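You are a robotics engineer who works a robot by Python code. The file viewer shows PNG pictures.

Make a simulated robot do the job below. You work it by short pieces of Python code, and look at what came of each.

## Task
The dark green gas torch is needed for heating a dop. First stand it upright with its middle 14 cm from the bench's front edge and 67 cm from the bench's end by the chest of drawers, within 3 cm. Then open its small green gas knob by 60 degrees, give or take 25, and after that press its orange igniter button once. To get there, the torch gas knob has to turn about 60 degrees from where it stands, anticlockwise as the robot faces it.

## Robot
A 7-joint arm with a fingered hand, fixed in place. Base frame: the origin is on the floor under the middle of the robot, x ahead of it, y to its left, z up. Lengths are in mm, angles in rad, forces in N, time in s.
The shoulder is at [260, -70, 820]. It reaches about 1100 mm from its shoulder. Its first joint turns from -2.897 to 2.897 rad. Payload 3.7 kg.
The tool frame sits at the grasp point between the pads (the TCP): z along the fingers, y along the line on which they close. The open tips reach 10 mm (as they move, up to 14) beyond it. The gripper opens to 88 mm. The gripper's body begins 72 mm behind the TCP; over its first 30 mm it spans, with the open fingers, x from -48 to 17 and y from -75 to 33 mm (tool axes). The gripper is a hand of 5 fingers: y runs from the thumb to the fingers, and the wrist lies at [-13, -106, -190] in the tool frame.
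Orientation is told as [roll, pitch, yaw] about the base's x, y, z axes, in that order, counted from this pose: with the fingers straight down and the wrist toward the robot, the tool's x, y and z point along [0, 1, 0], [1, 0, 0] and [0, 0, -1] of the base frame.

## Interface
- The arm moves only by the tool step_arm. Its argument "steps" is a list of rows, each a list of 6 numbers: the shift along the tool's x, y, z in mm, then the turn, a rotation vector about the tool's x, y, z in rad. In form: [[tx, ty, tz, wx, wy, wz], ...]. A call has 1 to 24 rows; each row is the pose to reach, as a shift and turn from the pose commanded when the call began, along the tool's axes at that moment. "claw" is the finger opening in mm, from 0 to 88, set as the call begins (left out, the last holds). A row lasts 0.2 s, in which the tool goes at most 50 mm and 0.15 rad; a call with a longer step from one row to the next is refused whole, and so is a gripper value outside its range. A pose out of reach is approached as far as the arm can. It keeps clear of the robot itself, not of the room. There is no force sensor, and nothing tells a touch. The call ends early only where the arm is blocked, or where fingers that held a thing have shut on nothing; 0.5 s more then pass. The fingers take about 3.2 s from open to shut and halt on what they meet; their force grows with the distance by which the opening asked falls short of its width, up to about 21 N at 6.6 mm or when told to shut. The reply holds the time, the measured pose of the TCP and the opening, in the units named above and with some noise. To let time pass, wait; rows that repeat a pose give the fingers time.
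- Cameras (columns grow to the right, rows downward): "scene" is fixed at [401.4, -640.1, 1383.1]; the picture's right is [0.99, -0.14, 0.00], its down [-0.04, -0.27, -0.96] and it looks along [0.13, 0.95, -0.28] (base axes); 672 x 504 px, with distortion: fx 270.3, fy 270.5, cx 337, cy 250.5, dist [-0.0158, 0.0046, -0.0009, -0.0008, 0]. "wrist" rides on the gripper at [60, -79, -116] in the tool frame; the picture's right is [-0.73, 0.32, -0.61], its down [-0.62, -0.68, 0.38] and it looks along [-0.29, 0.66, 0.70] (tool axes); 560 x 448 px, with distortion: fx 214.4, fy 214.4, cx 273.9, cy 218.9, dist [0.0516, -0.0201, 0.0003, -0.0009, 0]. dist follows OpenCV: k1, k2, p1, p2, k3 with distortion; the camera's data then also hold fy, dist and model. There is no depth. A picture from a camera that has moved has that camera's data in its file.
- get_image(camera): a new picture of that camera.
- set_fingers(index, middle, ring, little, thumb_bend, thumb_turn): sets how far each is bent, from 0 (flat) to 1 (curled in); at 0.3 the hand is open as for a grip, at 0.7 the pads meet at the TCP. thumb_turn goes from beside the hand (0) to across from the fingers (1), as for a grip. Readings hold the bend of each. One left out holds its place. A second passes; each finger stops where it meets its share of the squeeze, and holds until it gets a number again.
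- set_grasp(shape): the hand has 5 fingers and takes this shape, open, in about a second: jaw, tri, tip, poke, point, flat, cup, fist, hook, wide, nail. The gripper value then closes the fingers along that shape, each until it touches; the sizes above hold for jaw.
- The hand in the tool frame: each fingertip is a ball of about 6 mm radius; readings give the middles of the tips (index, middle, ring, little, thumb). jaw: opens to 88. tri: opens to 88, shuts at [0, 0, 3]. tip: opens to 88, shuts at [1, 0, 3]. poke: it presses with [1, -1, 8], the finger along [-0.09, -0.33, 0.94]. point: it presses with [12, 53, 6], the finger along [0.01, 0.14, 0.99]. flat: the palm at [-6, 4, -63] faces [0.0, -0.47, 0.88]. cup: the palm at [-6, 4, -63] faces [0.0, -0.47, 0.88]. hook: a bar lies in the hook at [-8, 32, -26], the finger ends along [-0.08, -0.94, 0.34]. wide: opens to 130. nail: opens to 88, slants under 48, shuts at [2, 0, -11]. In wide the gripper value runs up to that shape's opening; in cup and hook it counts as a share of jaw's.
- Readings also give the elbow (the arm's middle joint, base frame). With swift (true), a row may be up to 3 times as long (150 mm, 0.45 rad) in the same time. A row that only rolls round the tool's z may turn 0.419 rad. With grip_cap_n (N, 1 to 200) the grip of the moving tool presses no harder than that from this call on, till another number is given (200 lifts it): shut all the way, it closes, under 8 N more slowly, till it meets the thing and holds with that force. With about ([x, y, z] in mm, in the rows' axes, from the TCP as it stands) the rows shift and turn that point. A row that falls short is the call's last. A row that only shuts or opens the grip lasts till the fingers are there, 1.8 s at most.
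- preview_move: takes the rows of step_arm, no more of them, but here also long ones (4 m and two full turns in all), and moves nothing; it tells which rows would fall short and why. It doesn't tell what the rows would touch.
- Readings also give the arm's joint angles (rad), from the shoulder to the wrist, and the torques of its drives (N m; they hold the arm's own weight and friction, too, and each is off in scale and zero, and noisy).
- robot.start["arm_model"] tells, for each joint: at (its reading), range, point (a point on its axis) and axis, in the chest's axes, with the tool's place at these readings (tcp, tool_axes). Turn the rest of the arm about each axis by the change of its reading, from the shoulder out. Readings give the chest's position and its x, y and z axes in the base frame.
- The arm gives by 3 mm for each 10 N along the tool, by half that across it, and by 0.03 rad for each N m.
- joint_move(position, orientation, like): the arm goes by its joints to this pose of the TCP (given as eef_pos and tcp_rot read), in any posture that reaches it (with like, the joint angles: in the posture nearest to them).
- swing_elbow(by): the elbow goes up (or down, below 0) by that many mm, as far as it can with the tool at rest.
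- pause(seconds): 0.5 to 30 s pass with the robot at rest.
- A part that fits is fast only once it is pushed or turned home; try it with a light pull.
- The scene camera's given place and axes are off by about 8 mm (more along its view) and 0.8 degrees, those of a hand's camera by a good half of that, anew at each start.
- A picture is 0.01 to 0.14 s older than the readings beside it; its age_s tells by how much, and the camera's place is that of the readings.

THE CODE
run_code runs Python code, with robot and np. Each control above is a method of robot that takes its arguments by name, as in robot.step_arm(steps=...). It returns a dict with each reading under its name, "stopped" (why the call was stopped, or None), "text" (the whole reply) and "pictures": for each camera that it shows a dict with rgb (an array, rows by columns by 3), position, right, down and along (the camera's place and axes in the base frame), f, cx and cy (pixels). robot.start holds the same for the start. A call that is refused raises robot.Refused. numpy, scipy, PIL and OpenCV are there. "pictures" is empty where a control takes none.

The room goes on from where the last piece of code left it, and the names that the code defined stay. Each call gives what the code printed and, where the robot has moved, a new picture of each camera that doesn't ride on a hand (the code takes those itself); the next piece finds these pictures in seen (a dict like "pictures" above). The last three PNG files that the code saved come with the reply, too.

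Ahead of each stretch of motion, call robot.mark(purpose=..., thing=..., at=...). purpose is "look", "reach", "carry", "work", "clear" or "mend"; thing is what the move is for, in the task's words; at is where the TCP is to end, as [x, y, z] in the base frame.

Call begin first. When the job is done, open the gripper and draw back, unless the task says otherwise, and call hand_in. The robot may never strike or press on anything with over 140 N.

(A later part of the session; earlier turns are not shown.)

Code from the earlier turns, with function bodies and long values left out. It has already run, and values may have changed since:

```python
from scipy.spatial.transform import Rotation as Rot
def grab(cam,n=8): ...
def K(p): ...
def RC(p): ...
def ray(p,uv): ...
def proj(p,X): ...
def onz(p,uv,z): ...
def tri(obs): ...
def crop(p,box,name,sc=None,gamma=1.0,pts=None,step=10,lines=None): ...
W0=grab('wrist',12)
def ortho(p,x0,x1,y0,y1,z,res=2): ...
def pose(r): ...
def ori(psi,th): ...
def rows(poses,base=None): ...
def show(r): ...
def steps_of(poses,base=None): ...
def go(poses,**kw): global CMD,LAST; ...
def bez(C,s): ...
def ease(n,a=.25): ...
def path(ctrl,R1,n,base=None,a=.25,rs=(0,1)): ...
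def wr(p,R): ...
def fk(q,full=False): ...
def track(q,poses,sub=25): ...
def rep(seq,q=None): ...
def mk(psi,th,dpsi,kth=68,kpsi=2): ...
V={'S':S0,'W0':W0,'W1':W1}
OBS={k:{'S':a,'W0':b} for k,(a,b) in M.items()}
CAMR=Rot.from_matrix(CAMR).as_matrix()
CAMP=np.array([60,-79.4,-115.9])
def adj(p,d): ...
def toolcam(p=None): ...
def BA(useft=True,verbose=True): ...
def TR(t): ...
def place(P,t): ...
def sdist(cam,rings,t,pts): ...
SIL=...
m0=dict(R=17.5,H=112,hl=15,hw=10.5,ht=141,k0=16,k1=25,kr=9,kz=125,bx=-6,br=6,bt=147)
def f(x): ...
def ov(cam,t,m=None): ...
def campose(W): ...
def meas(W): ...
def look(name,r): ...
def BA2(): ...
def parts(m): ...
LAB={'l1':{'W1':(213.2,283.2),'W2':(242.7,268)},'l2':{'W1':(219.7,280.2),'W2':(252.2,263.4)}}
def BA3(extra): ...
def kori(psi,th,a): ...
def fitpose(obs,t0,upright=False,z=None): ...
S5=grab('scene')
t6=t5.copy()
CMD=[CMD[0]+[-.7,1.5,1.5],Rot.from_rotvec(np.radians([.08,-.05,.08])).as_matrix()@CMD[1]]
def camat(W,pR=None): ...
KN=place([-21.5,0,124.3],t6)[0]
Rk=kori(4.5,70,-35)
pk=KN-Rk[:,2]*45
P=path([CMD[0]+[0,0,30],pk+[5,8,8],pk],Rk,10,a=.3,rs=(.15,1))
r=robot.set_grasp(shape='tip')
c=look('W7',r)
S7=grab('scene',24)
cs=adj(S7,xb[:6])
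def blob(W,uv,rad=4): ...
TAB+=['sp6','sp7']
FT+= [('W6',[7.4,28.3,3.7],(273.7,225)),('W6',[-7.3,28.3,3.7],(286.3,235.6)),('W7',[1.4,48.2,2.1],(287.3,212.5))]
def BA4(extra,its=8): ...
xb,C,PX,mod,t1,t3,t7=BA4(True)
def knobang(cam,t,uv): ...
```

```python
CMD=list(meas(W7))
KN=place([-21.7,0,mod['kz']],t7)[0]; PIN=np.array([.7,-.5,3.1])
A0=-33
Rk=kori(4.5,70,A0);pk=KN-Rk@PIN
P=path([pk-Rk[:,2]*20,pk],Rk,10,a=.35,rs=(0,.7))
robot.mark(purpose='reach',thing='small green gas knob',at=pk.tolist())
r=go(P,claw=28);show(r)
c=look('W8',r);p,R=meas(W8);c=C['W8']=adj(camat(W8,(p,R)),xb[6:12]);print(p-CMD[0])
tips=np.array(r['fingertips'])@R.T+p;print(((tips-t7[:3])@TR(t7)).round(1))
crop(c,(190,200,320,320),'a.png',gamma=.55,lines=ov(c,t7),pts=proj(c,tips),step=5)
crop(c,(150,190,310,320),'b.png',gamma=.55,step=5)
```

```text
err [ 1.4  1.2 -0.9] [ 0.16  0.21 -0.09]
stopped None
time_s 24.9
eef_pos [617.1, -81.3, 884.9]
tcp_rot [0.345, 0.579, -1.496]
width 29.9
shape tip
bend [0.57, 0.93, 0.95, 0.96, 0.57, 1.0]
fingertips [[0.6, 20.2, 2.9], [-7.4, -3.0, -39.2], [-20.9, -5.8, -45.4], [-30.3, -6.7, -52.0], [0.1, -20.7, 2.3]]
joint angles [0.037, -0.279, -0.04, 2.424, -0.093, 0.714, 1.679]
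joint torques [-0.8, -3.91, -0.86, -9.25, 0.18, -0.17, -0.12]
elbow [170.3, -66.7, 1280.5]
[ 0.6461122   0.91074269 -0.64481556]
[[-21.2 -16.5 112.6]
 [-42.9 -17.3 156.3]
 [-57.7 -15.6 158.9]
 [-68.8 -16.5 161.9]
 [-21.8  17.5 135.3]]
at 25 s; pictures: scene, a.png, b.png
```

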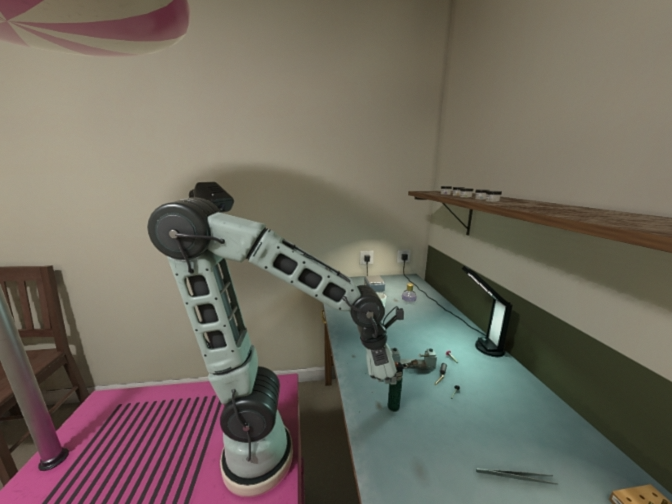

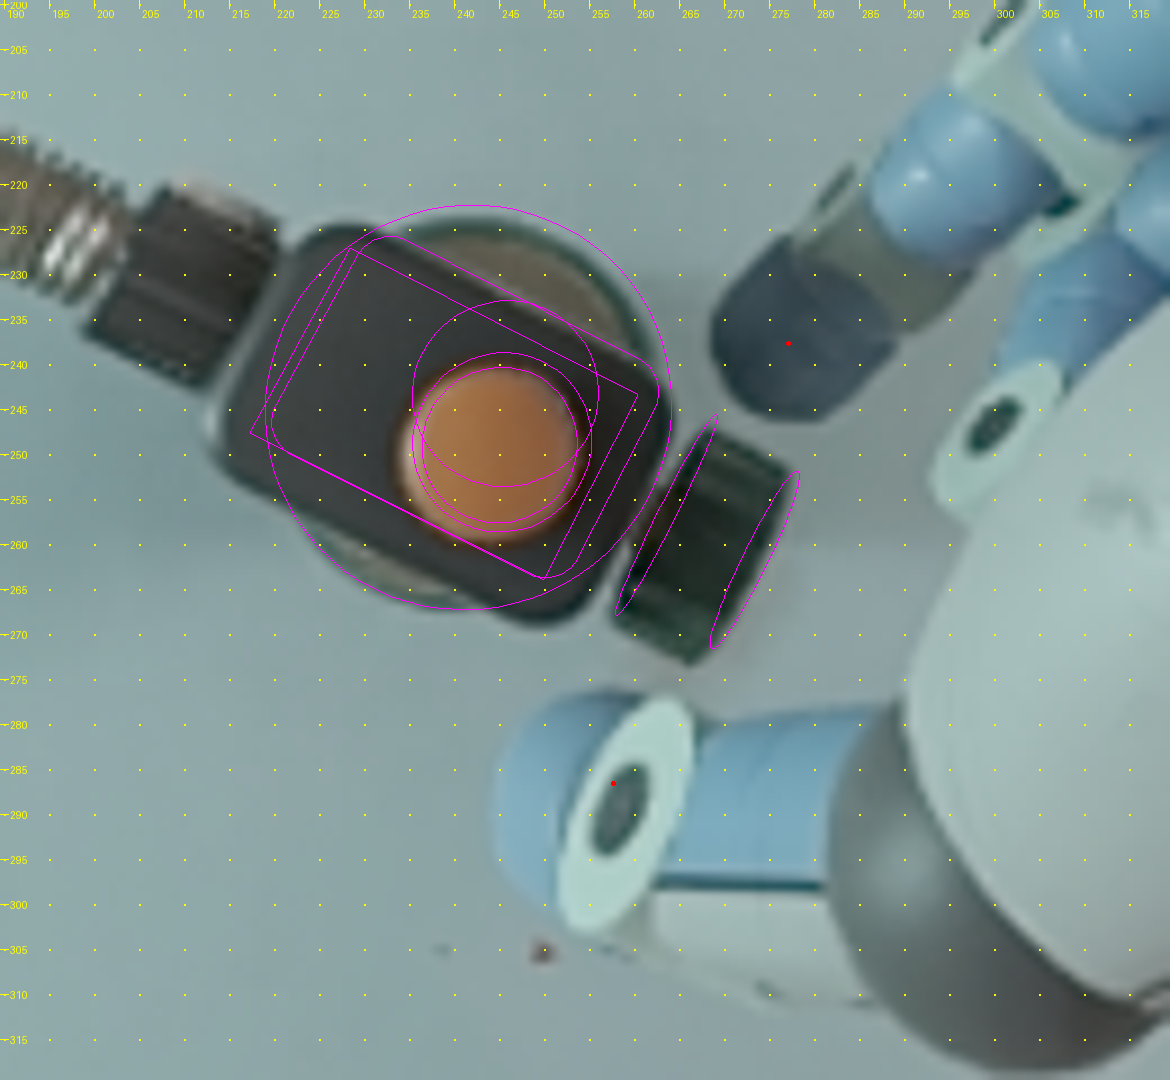

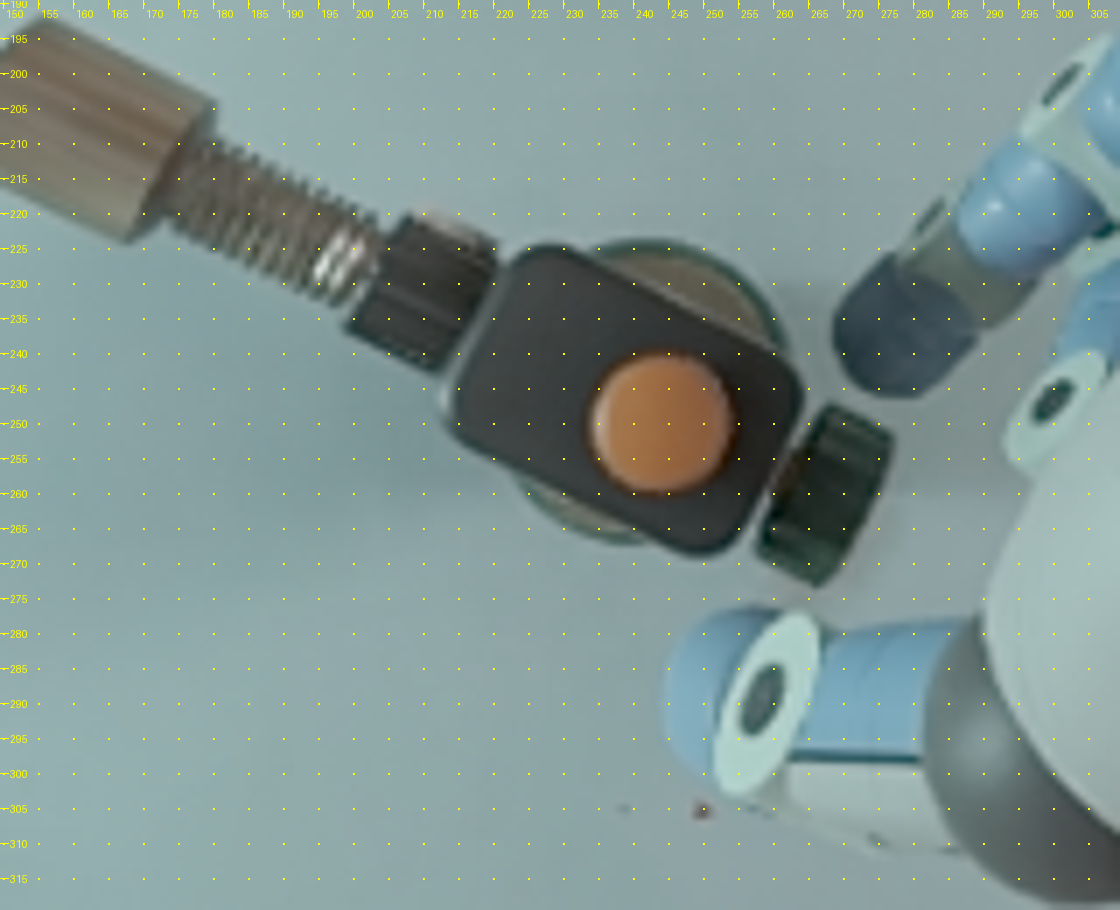

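```python
pk2=CMD[0]+[-.5,.3,.5]
robot.mark(purpose='reach',thing='small green gas knob',at=pk2.tolist())
r=go([(pk2,CMD[1])]*6,claw=0,grip_cap_n=7);show(r)
def look2(n,r):
    look(n,r);W=globals()[n];C[n]=adj(camat(W,meas(W)),xb[6:12]);p,R=meas(W);print('meas-cmd',(p-CMD[0]).round(1))
    tips=(np.array(r['fingertips'])@R.T+p)[[0,4]];print('tips in torch frame',((tips-t7[:3])@TR(t7)).round(1));return C[n],tips
c,tips=look2('W9',r)
crop(c,(190,200,320,320),'a.png',gamma=.55,lines=ov(c,t7),pts=proj(c,tips),step=5)
crop(c,(150,190,310,320),'b.png',gamma=.55,step=5)
```

```text
err [ 1.4 -0.1  0.5] [ 0.22  0.21 -0.09]
stopped None
time_s 27.3
eef_pos [616.6, -82.3, 886.8]
tcp_rot [0.345, 0.58, -1.496]
width 13.2
shape tip
bend [0.64, 1.0, 1.0, 1.0, 0.64, 1.0]
fingertips [[0.6, 12.0, 2.6], [-7.1, -2.3, -49.0], [-21.1, -4.8, -54.2], [-31.2, -4.5, -58.7], [1.1, -13.5, 1.9]]
joint angles [0.037, -0.281, -0.04, 2.423, -0.093, 0.717, 1.677]
joint torques [-0.54, -2.88, -0.58, -9.11, 0.12, -0.25, -0.09]
elbow [169.5, -68.7, 1278.9]
meas-cmd [1.3 0.1 1. ]
tips in torch frame [[-21.2 -10.4 119.5]
 [-20.9  10.5 134.2]]
at 27 s; pictures: scene, a.png, b.png
```

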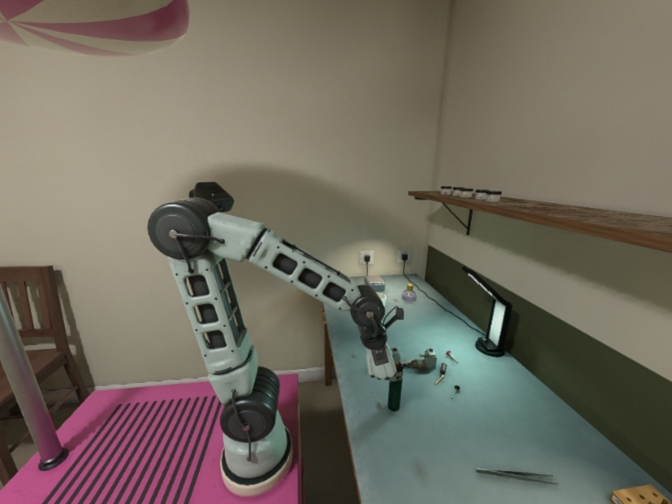

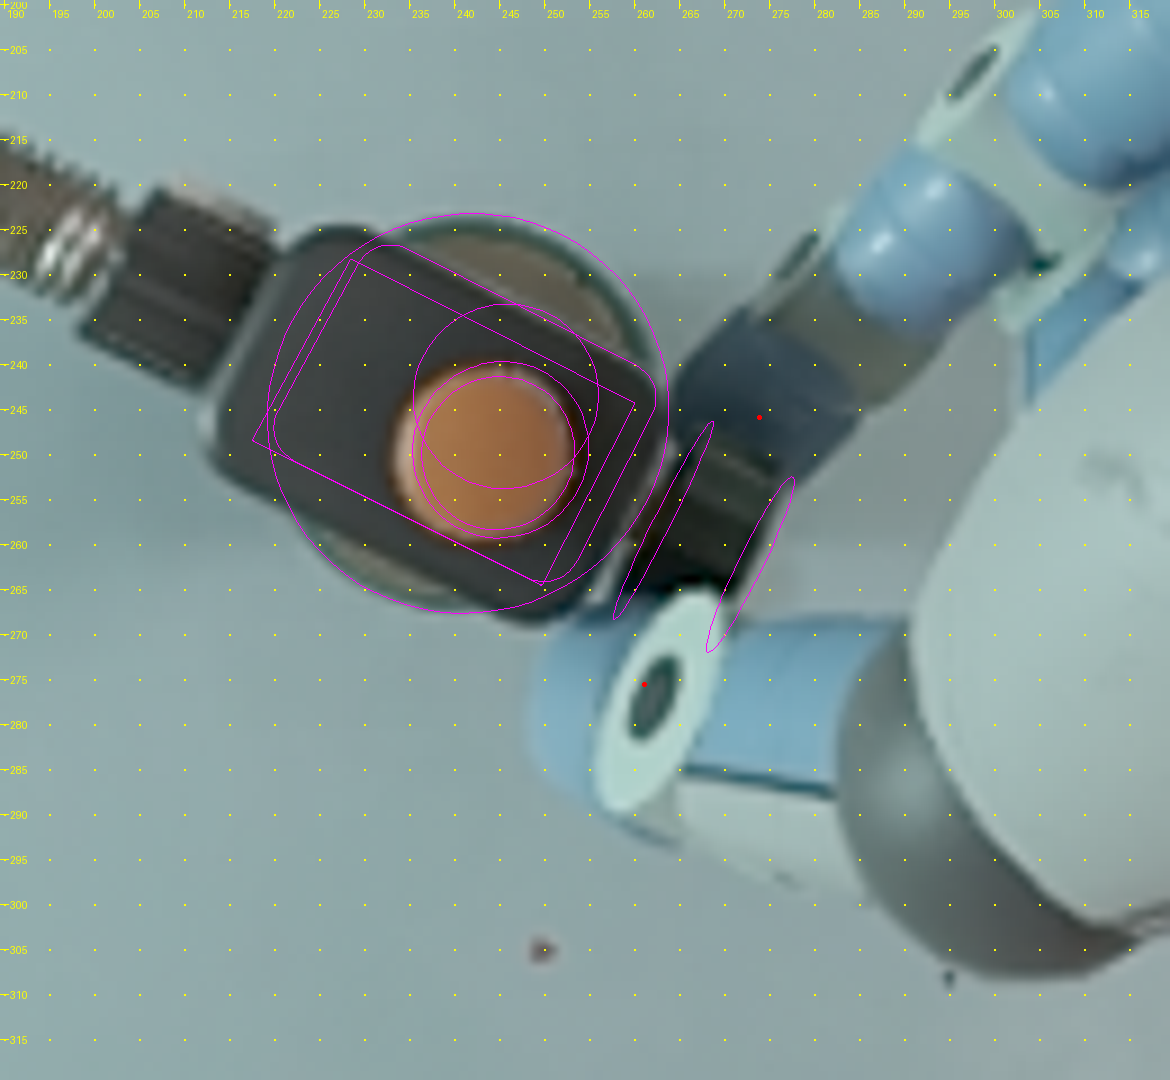

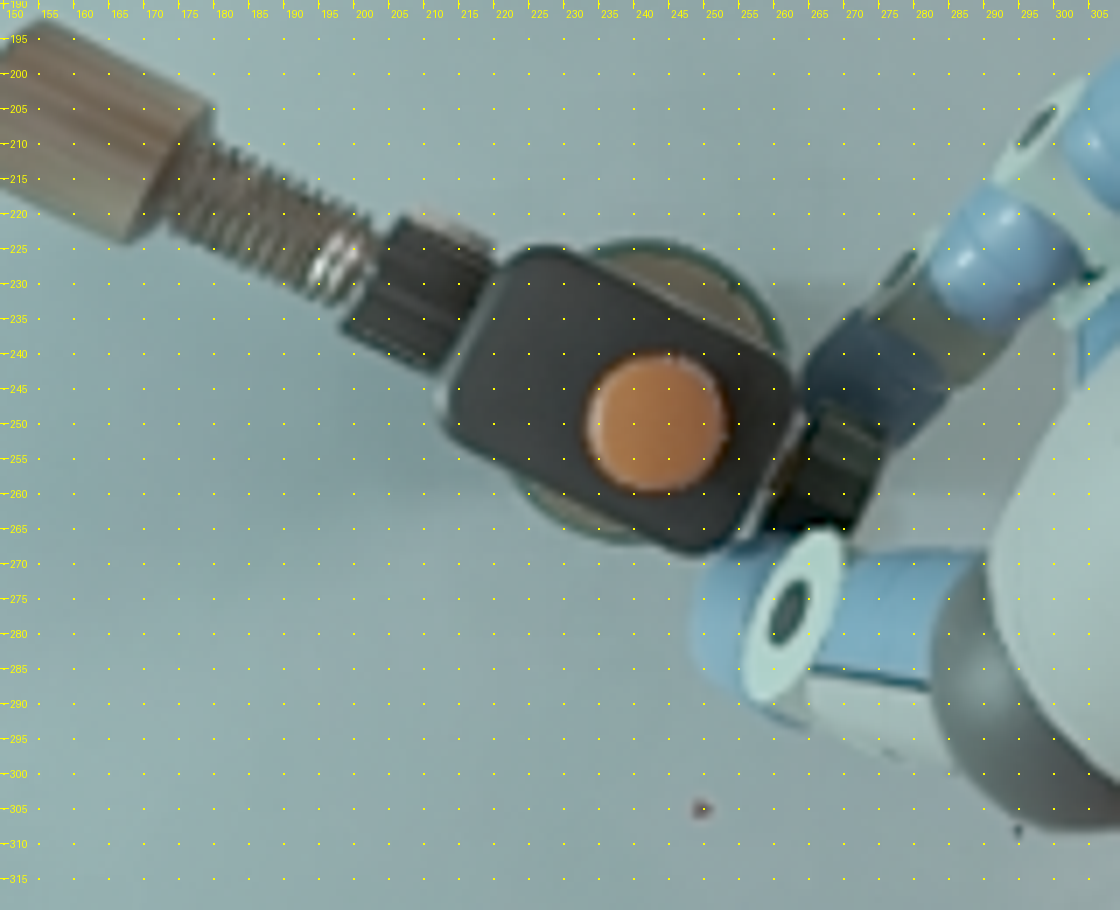

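```python
AXP=KN+[-1,-.1,-.2]; AXD=-ori(4.5,0)[:,2]; B9=[CMD[0].copy(),CMD[1].copy()]
def turn(a):
    Q=Rot.from_rotvec(np.radians(a)*AXD).as_matrix(); return (AXP+Q@(B9[0]-AXP),Q@B9[1])
print(robot.preview_move(steps=rows([turn(a) for a in range(5,71,5)]))['text'].split('\n')[0])
robot.mark(purpose='work',thing='small green gas knob',at=turn(61)[0].tolist())
r=go([turn(a) for a in 22*ease(7,.25)]);show(r)
c,tips=look2('W10',r);S10=grab('scene');cs=adj(S10,xb[:6])
crop(c,(190,200,320,320),'a.png',gamma=.55,lines=ov(c,t7),pts=proj(c,tips),step=5)
crop(c,(235,225,300,295),'b.png',gamma=.45,step=5)
crop(cs,(360,340,440,425),'c.png',gamma=.7,lines=ov(cs,t7))
```

```text
every row is in reach
err [1.3 0.6 1.7] [-0.18  0.1   0.09]
stopped None
time_s 29.0
eef_pos [616.5, -80.5, 888.4]
tcp_rot [0.347, 0.189, -1.491]
width 13.4
shape tip
bend [0.64, 1.0, 1.0, 1.0, 0.64, 1.0]
fingertips [[0.6, 12.0, 2.6], [-7.1, -2.3, -49.0], [-20.9, -3.5, -55.7], [-30.9, -4.3, -59.1], [1.1, -13.5, 1.9]]
joint angles [0.185, -0.288, 0.312, 2.449, -0.581, 0.775, 2.147]
joint torques [0.57, -2.67, -1.91, -9.54, -0.15, 0.04, -0.11]
elbow [170.2, -39.6, 1278.2]
meas-cmd [0.8 0.4 1. ]
tips in torch frame [[-21.6 -11.5 123.8]
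 [-21.4  13.4 129.5]]
at 29 s; pictures: scene, a.png, b.png, c.png
```

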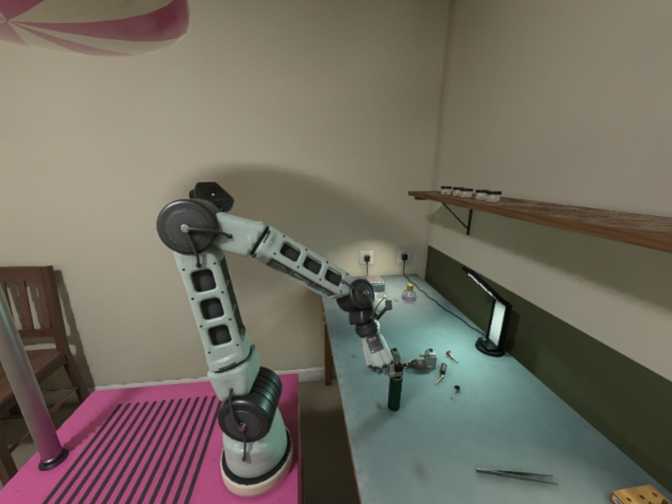

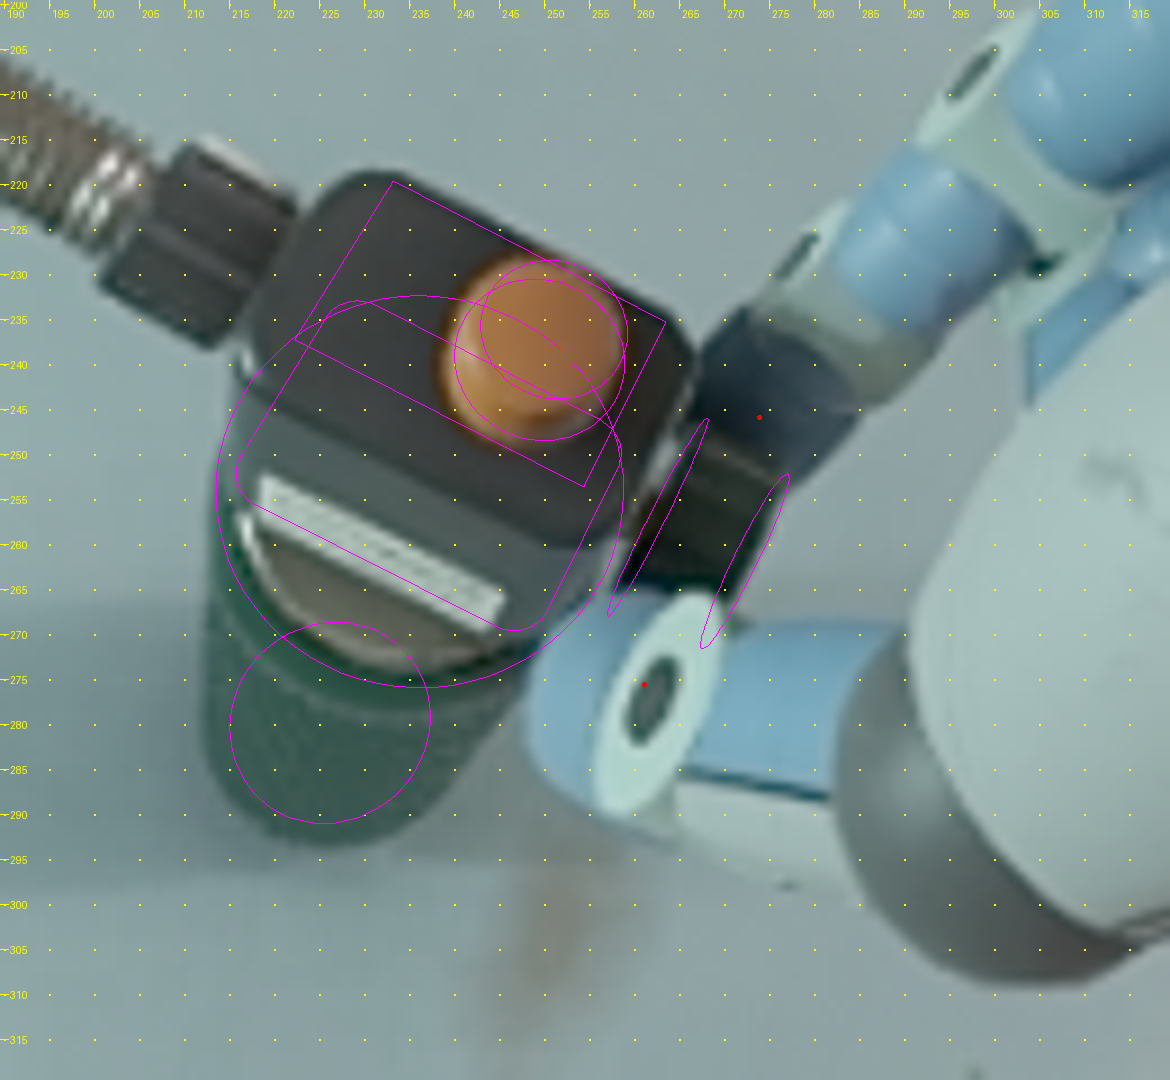

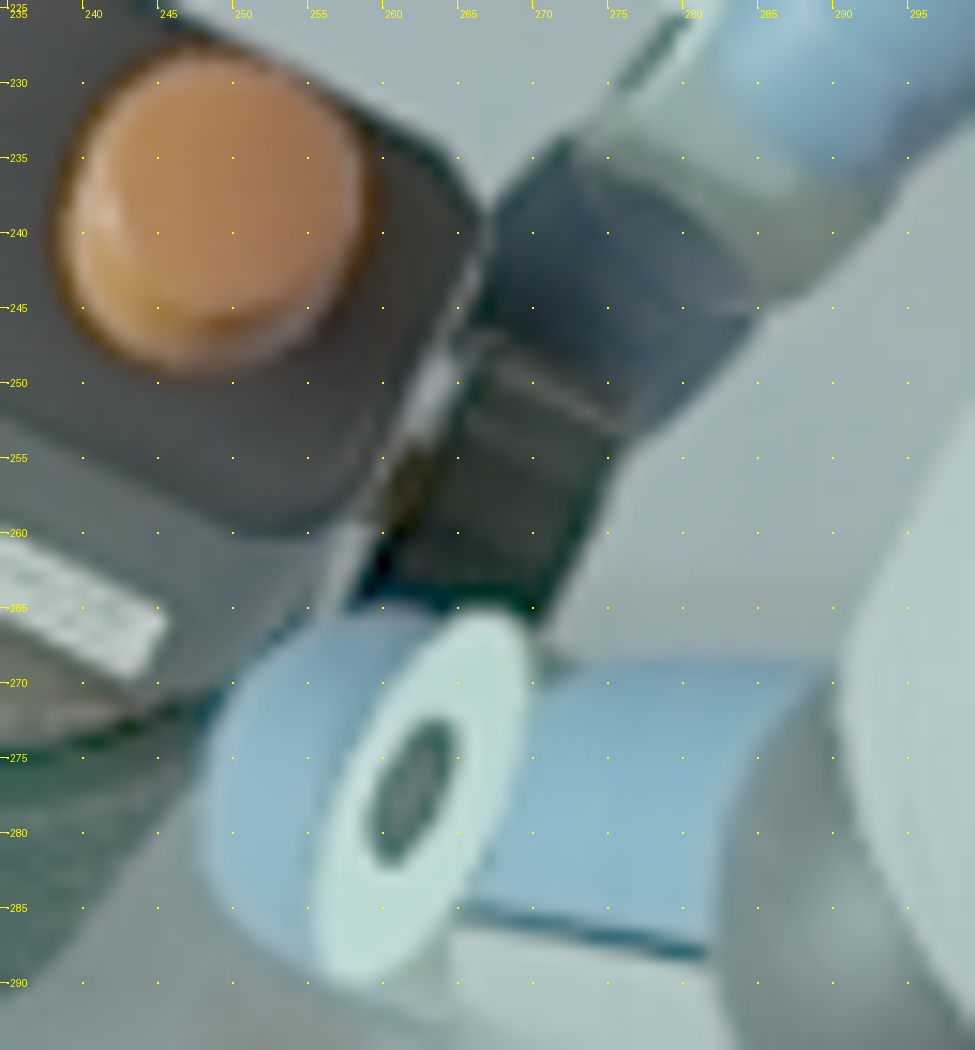

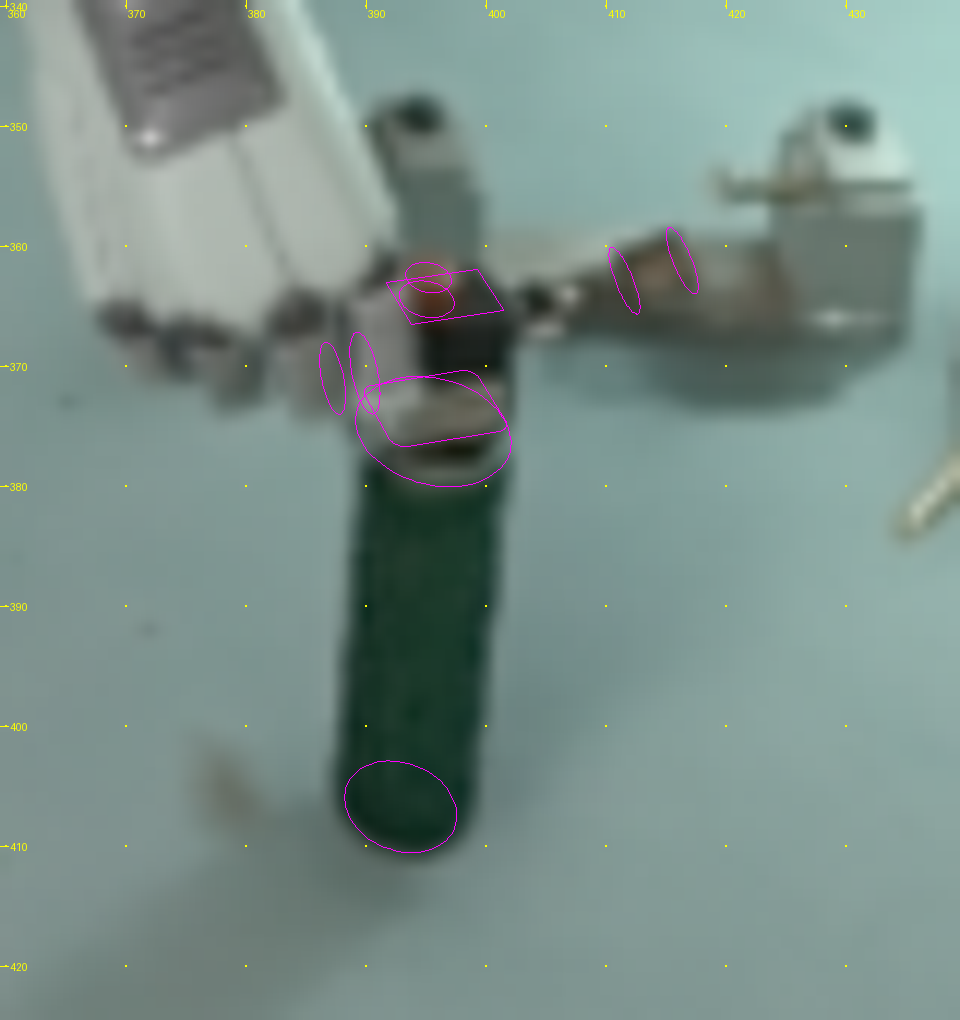

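```python
P=[(turn(22+39*s)[0]+np.array([0,-.3,-.6])*min(1,2*s),turn(22+39*s)[1]) for s in ease(11,.25)]
r=go(P);show(r)
c,tips=look2('W11',r);S11=grab('scene');cs=adj(S11,xb[:6])
crop(c,(150,160,320,330),'a.png',gamma=.55,lines=ov(c,t7),pts=proj(c,tips),step=10)
crop(c,(235,225,300,295),'b.png',gamma=.45,step=5)
crop(cs,(360,340,440,425),'c.png',gamma=.7,lines=ov(cs,t7))
```

```text
err [1.6 0.8 0.3] [-0.13 -0.06  0.15]
stopped None
time_s 31.4
eef_pos [616.6, -78.6, 886.0]
tcp_rot [0.35, -0.491, -1.49]
width 13.5
shape tip
bend [0.64, 1.0, 1.0, 1.0, 0.64, 1.0]
fingertips [[0.6, 12.0, 2.6], [-7.1, -2.3, -49.0], [-20.9, -3.5, -55.7], [-30.9, -4.3, -59.1], [1.1, -13.5, 1.9]]
joint angles [0.232, -0.07, 0.75, 2.519, -1.189, 1.318, 2.775]
joint torques [-0.37, -5.03, -1.23, -7.26, -0.14, 0.36, -0.12]
elbow [263.6, -42.1, 1286.8]
meas-cmd [0.3 1.1 1.5]
tips in torch frame [[-22.   -9.3 131.5]
 [-21.8  13.5 120.2]]
at 31 s; pictures: scene, a.png, b.png, c.png
```

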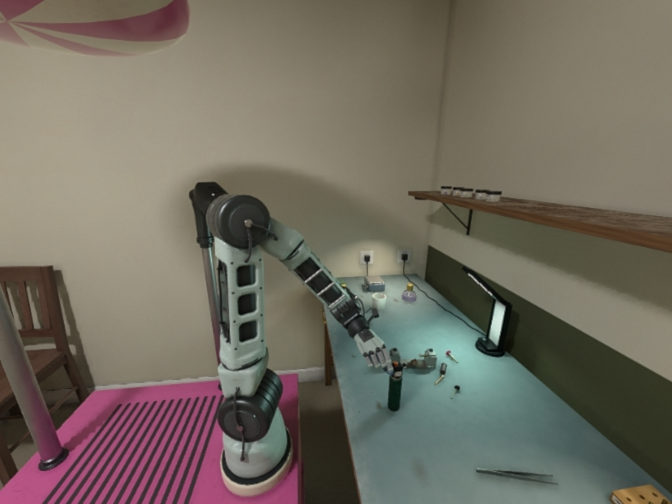

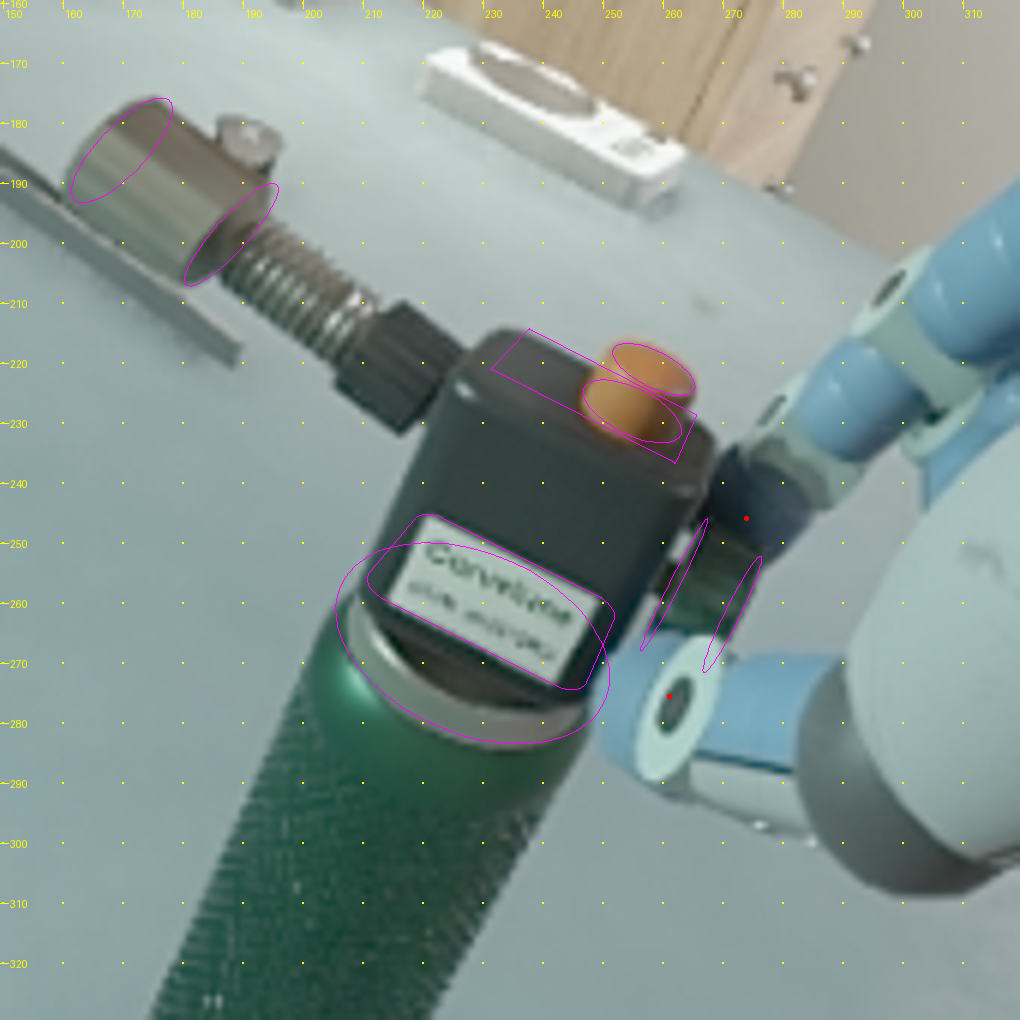

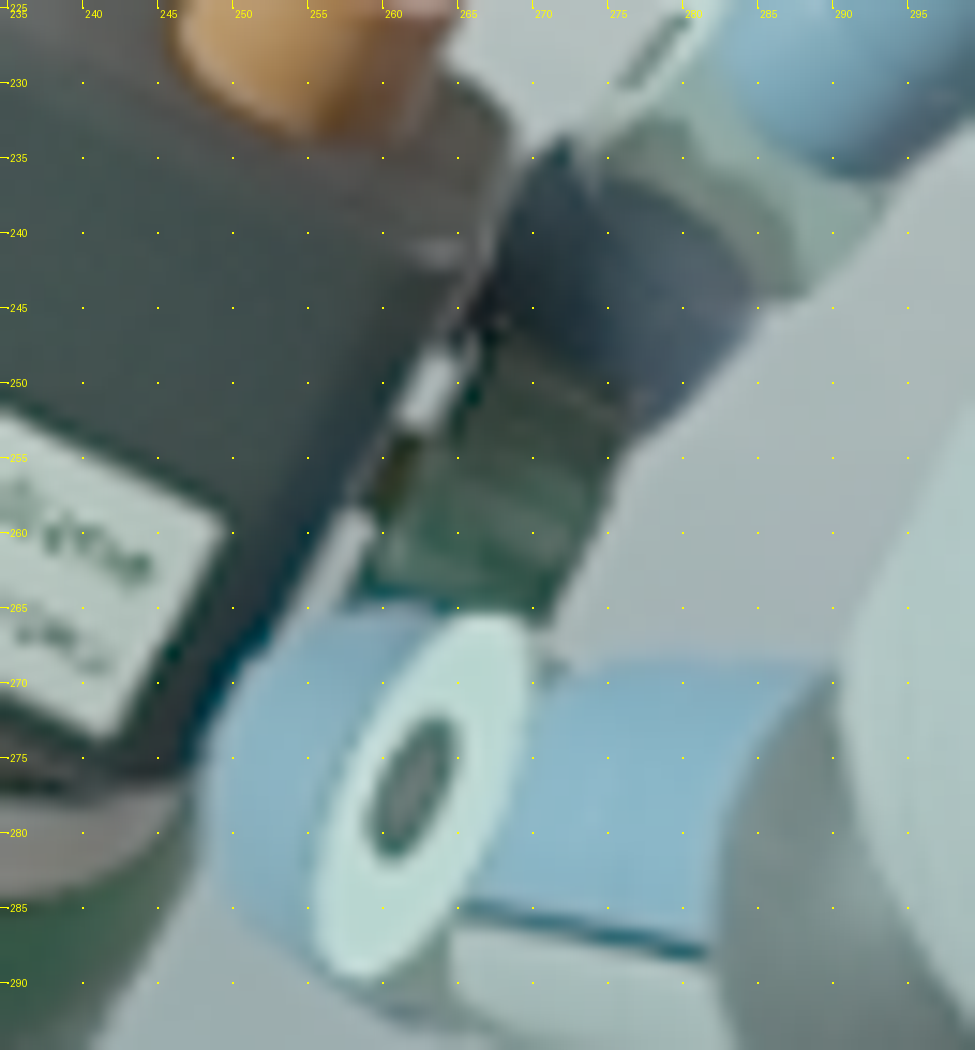

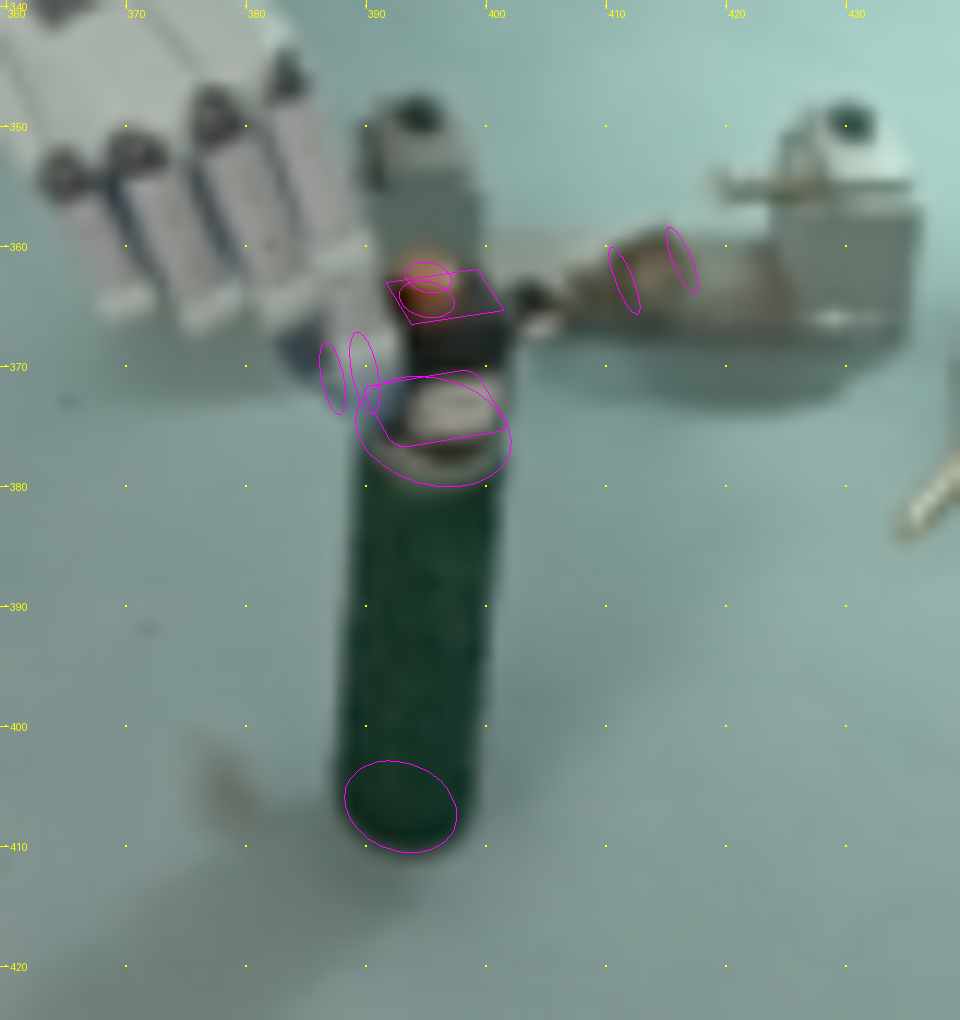

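```python
pc=KN+[-66,14,64];Rc=kori(4.5,68,14)
P=path([CMD[0]-CMD[1][:,2]*25+[-8,0,0],pc+[15,2,-8],pc],Rc,9,a=.35,rs=(.2,1))
pv=robot.preview_move(steps=rows(P))['text'].split('\n')[0];print(pv,steps_of(P).max(0))
if pv.startswith('every'):
    robot.mark(purpose='clear',thing='small green gas knob',at=pc.tolist())
    r=go([tuple(CMD)],claw=36);print(r['width'],r['fingertips'])
    c,tips=look2('W12',r)
    crop(c,(150,160,320,330),'a.png',gamma=.55,lines=ov(c,t7),pts=proj(c,tips),step=10)
    if r['width']>30:
        r=go(P);show(r)
        c,tips=look2('W13',r);S13=grab('scene',40);cs=adj(S13,xb[:6])
        u,v=proj(c,KN)[0].astype(int)
        crop(c,(u-45,v-40,u+25,v+25),'b.png',gamma=.55,step=5)
        crop(cs,(375,355,410,385),'c.png',gamma=.7,step=5)
```

```text
every row is in reach [17.69171843  0.05273815]
err [ 1.5  0.7 -0.1] [-0.13 -0.06  0.15]
37.8 [[0.6, 23.7, 2.7], [-7.5, -2.9, -39.6], [-20.6, -6.4, -49.3], [-31.4, -6.2, -54.1], [-0.1, -23.9, 1.4]]
meas-cmd [0.3 0.9 1.1]
tips in torch frame [[-22.  -19.8 136.5]
 [-23.2  22.6 114.9]]
err [1.2 1.1 1.1] [ 0.15 -0.21 -0.1 ]
stopped None
time_s 35.2
eef_pos [552.5, -65.4, 948.9]
tcp_rot [0.388, -0.242, -1.495]
width 38.0
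shape tip
bend [0.53, 0.93, 0.95, 0.96, 0.53, 1.0]
fingertips [[0.6, 23.7, 2.7], [-6.9, -2.3, -39.3], [-20.9, -5.7, -45.5], [-30.4, -5.6, -51.6], [-0.1, -23.9, 1.4]]
joint angles [0.124, -0.461, 0.534, 2.492, -0.831, 1.126, 2.36]
joint torques [-0.94, 0.66, -2.49, -9.23, -0.29, 0.25, -0.14]
elbow [90.1, -28.8, 1256.2]
meas-cmd [0.7 0.8 1.1]
tips in torch frame [[-84.1  -3.7 193.1]
 [-85.1  42.7 182.6]]
at 35 s; pictures: scene, a.png, b.png, c.png
```

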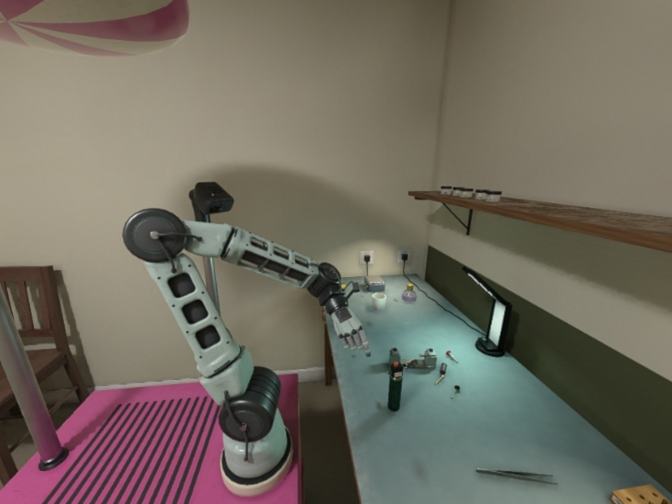

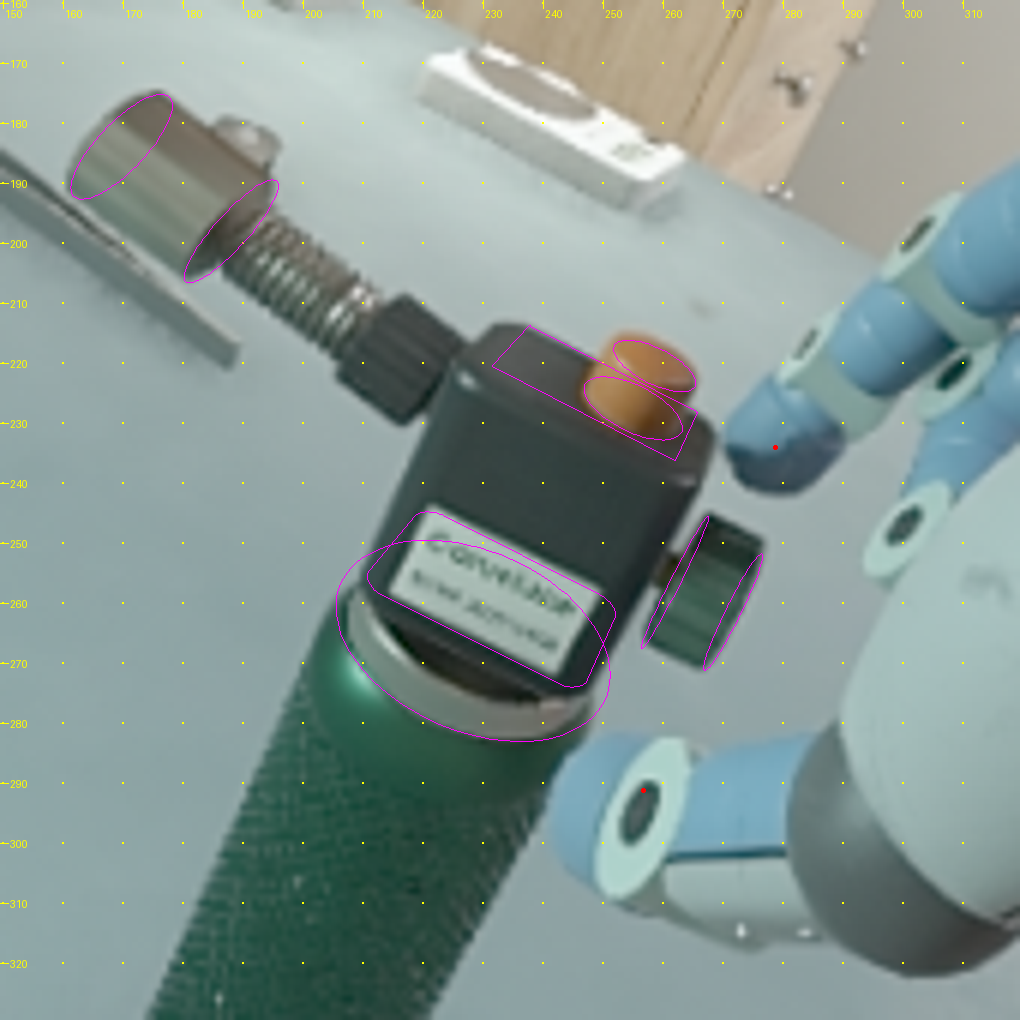

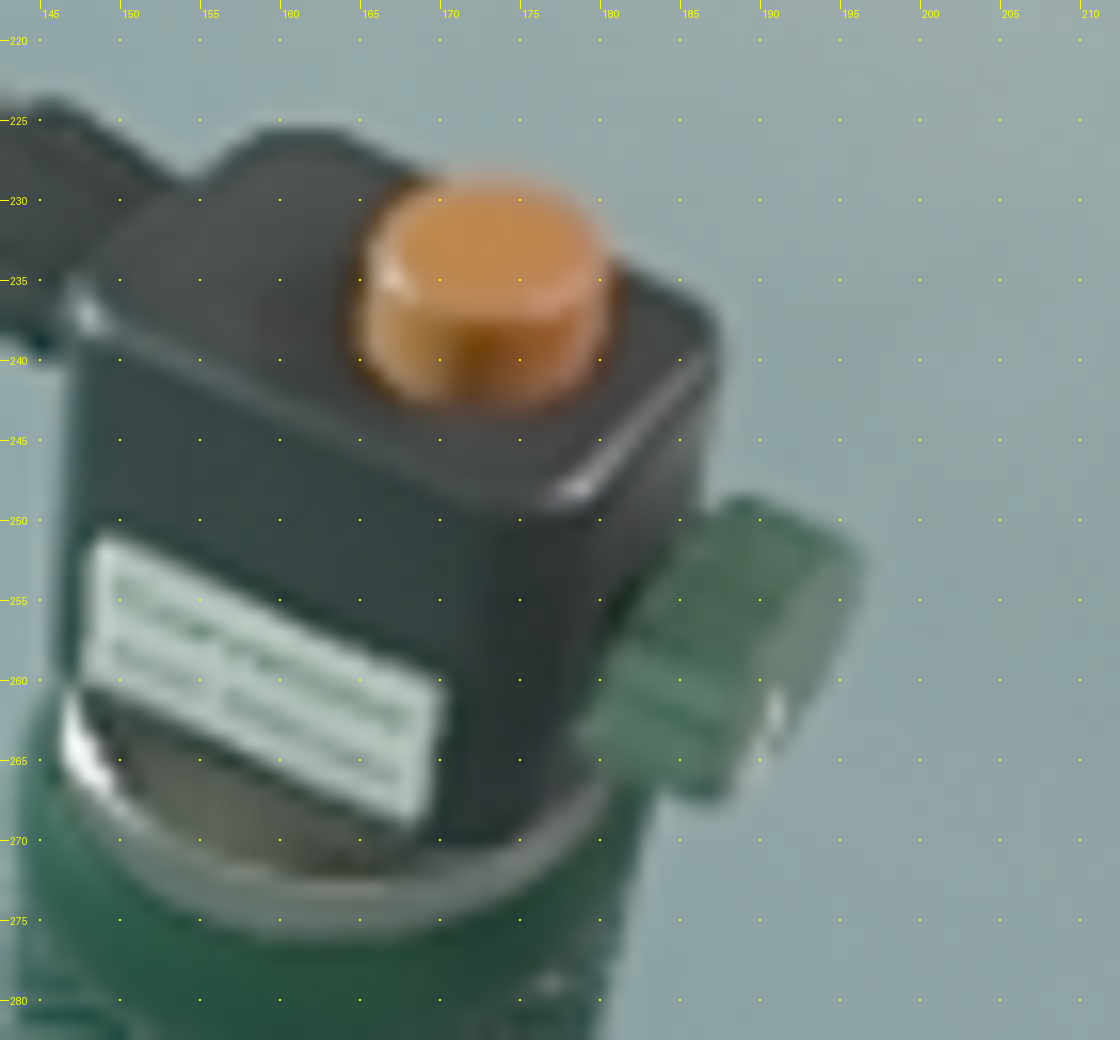

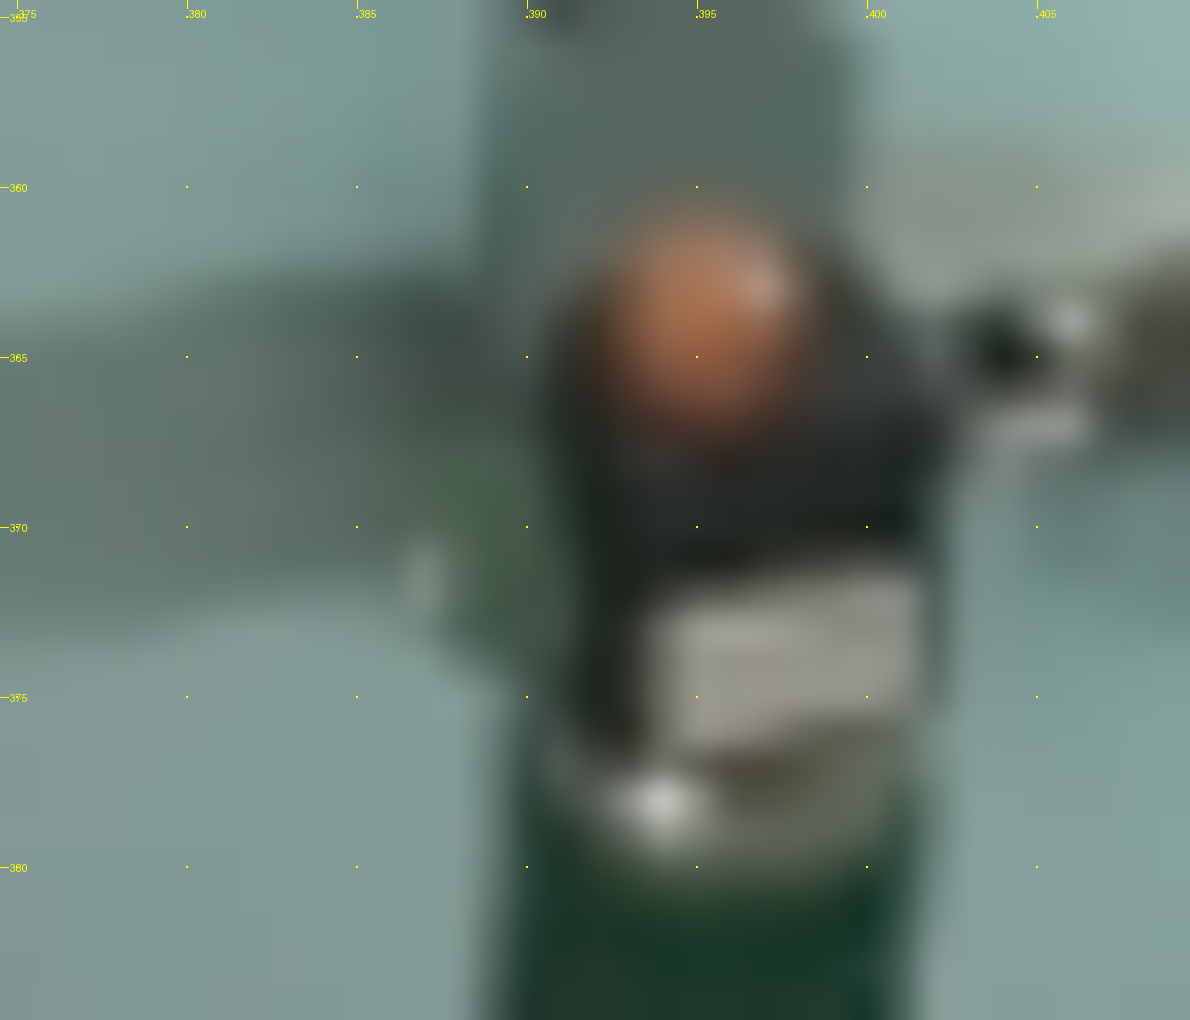

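```python
o13={'knob':[(188.5,248.4),(193,250),(196.3,252.5),(195,258),(191.5,264),(187,267.9),(183,266.7)],
'button':[(165,237),(167,231),(173,228.7),(178.5,230.5),(180.5,235),(179,241),(173,243.3),(167.5,241.7)],
'head':[(161,225.4),(165,226.3),(184,235),(187.5,238.5),(186.7,246),(146.8,242),(145.8,256),(156,227.8)]}
c=C['W13'];cs=adj(S13,xb[:6])
t13=fitpose([(c,k,v) for k,v in o13.items()],t7,upright=True,z=(t7[2],.5))
def markline(cam,t,a): 
    a=np.radians(a);return proj(cam,place([[-mod['k1']-.2,-r_*np.cos(a),mod['kz']+r_*np.sin(a)] for r_ in (1.4,6.8)],t))
for a in (180,200,220,240,260,280): print(a,markline(c,t13,a).round(1).tolist(),markline(cs,t7,a).mean(0).round(1))
crop(c,(175,242,203,272),'a.png',gamma=.7,step=5,lines=[markline(c,t13,a) for a in (180,240)]+ov(c,t13))
for n,S in (('S5',S5),('S13',S13)): print(n);print(S['rgb'][367:375,385:390].mean(2).round())
print(place([mod['bx'],0,mod['bt']],t13),place([mod['bx'],0,mod['bt']],t7))
```

```text
fit 3.0 [639.  -78.8 759.4   5.7   0.    0. ] [0.3 0.4 0.5 1. ]
180 [[191.5, 261.2], [188.2, 265.4]] [386.6 370. ]
200 [[191.4, 261.5], [188.0, 266.7]] [386.6 370.5]
220 [[191.5, 261.6], [188.4, 267.1]] [386.6 371. ]
240 [[191.7, 261.5], [189.3, 266.7]] [386.8 371.6]
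260 [[191.9, 261.3], [190.5, 265.5]] [386.9 372.1]
280 [[192.2, 260.9], [191.9, 263.7]] [387.2 372.5]
S5
[[ 73.  71.  67.  60.  71.]
 [ 74.  72.  62.  47.  39.]
 [ 75.  75.  79.  58.  41.]
 [ 76.  85. 115.  70.  46.]
 [ 80.  81.  93.  62.  47.]
 [102.  94.  79.  57.  46.]
 [116. 115. 108.  70.  42.]
 [118. 119. 118.  99.  66.]]
S13
[[ 57.  52.  45.  43.  43.]
 [ 61.  56.  52.  50.  49.]
 [ 62.  58.  54.  51.  48.]
 [ 63.  59.  61.  54.  47.]
 [ 70.  70.  87.  61.  47.]
 [ 91.  86.  96.  62.  45.]
 [108. 102.  90.  61.  46.]
 [114. 113. 109.  85.  62.]]
[[634.81226478 -79.17876899 906.71620211]] [[634.76228477 -79.11390665 906.6610397 ]]
at 35 s; pictures: a.png
```

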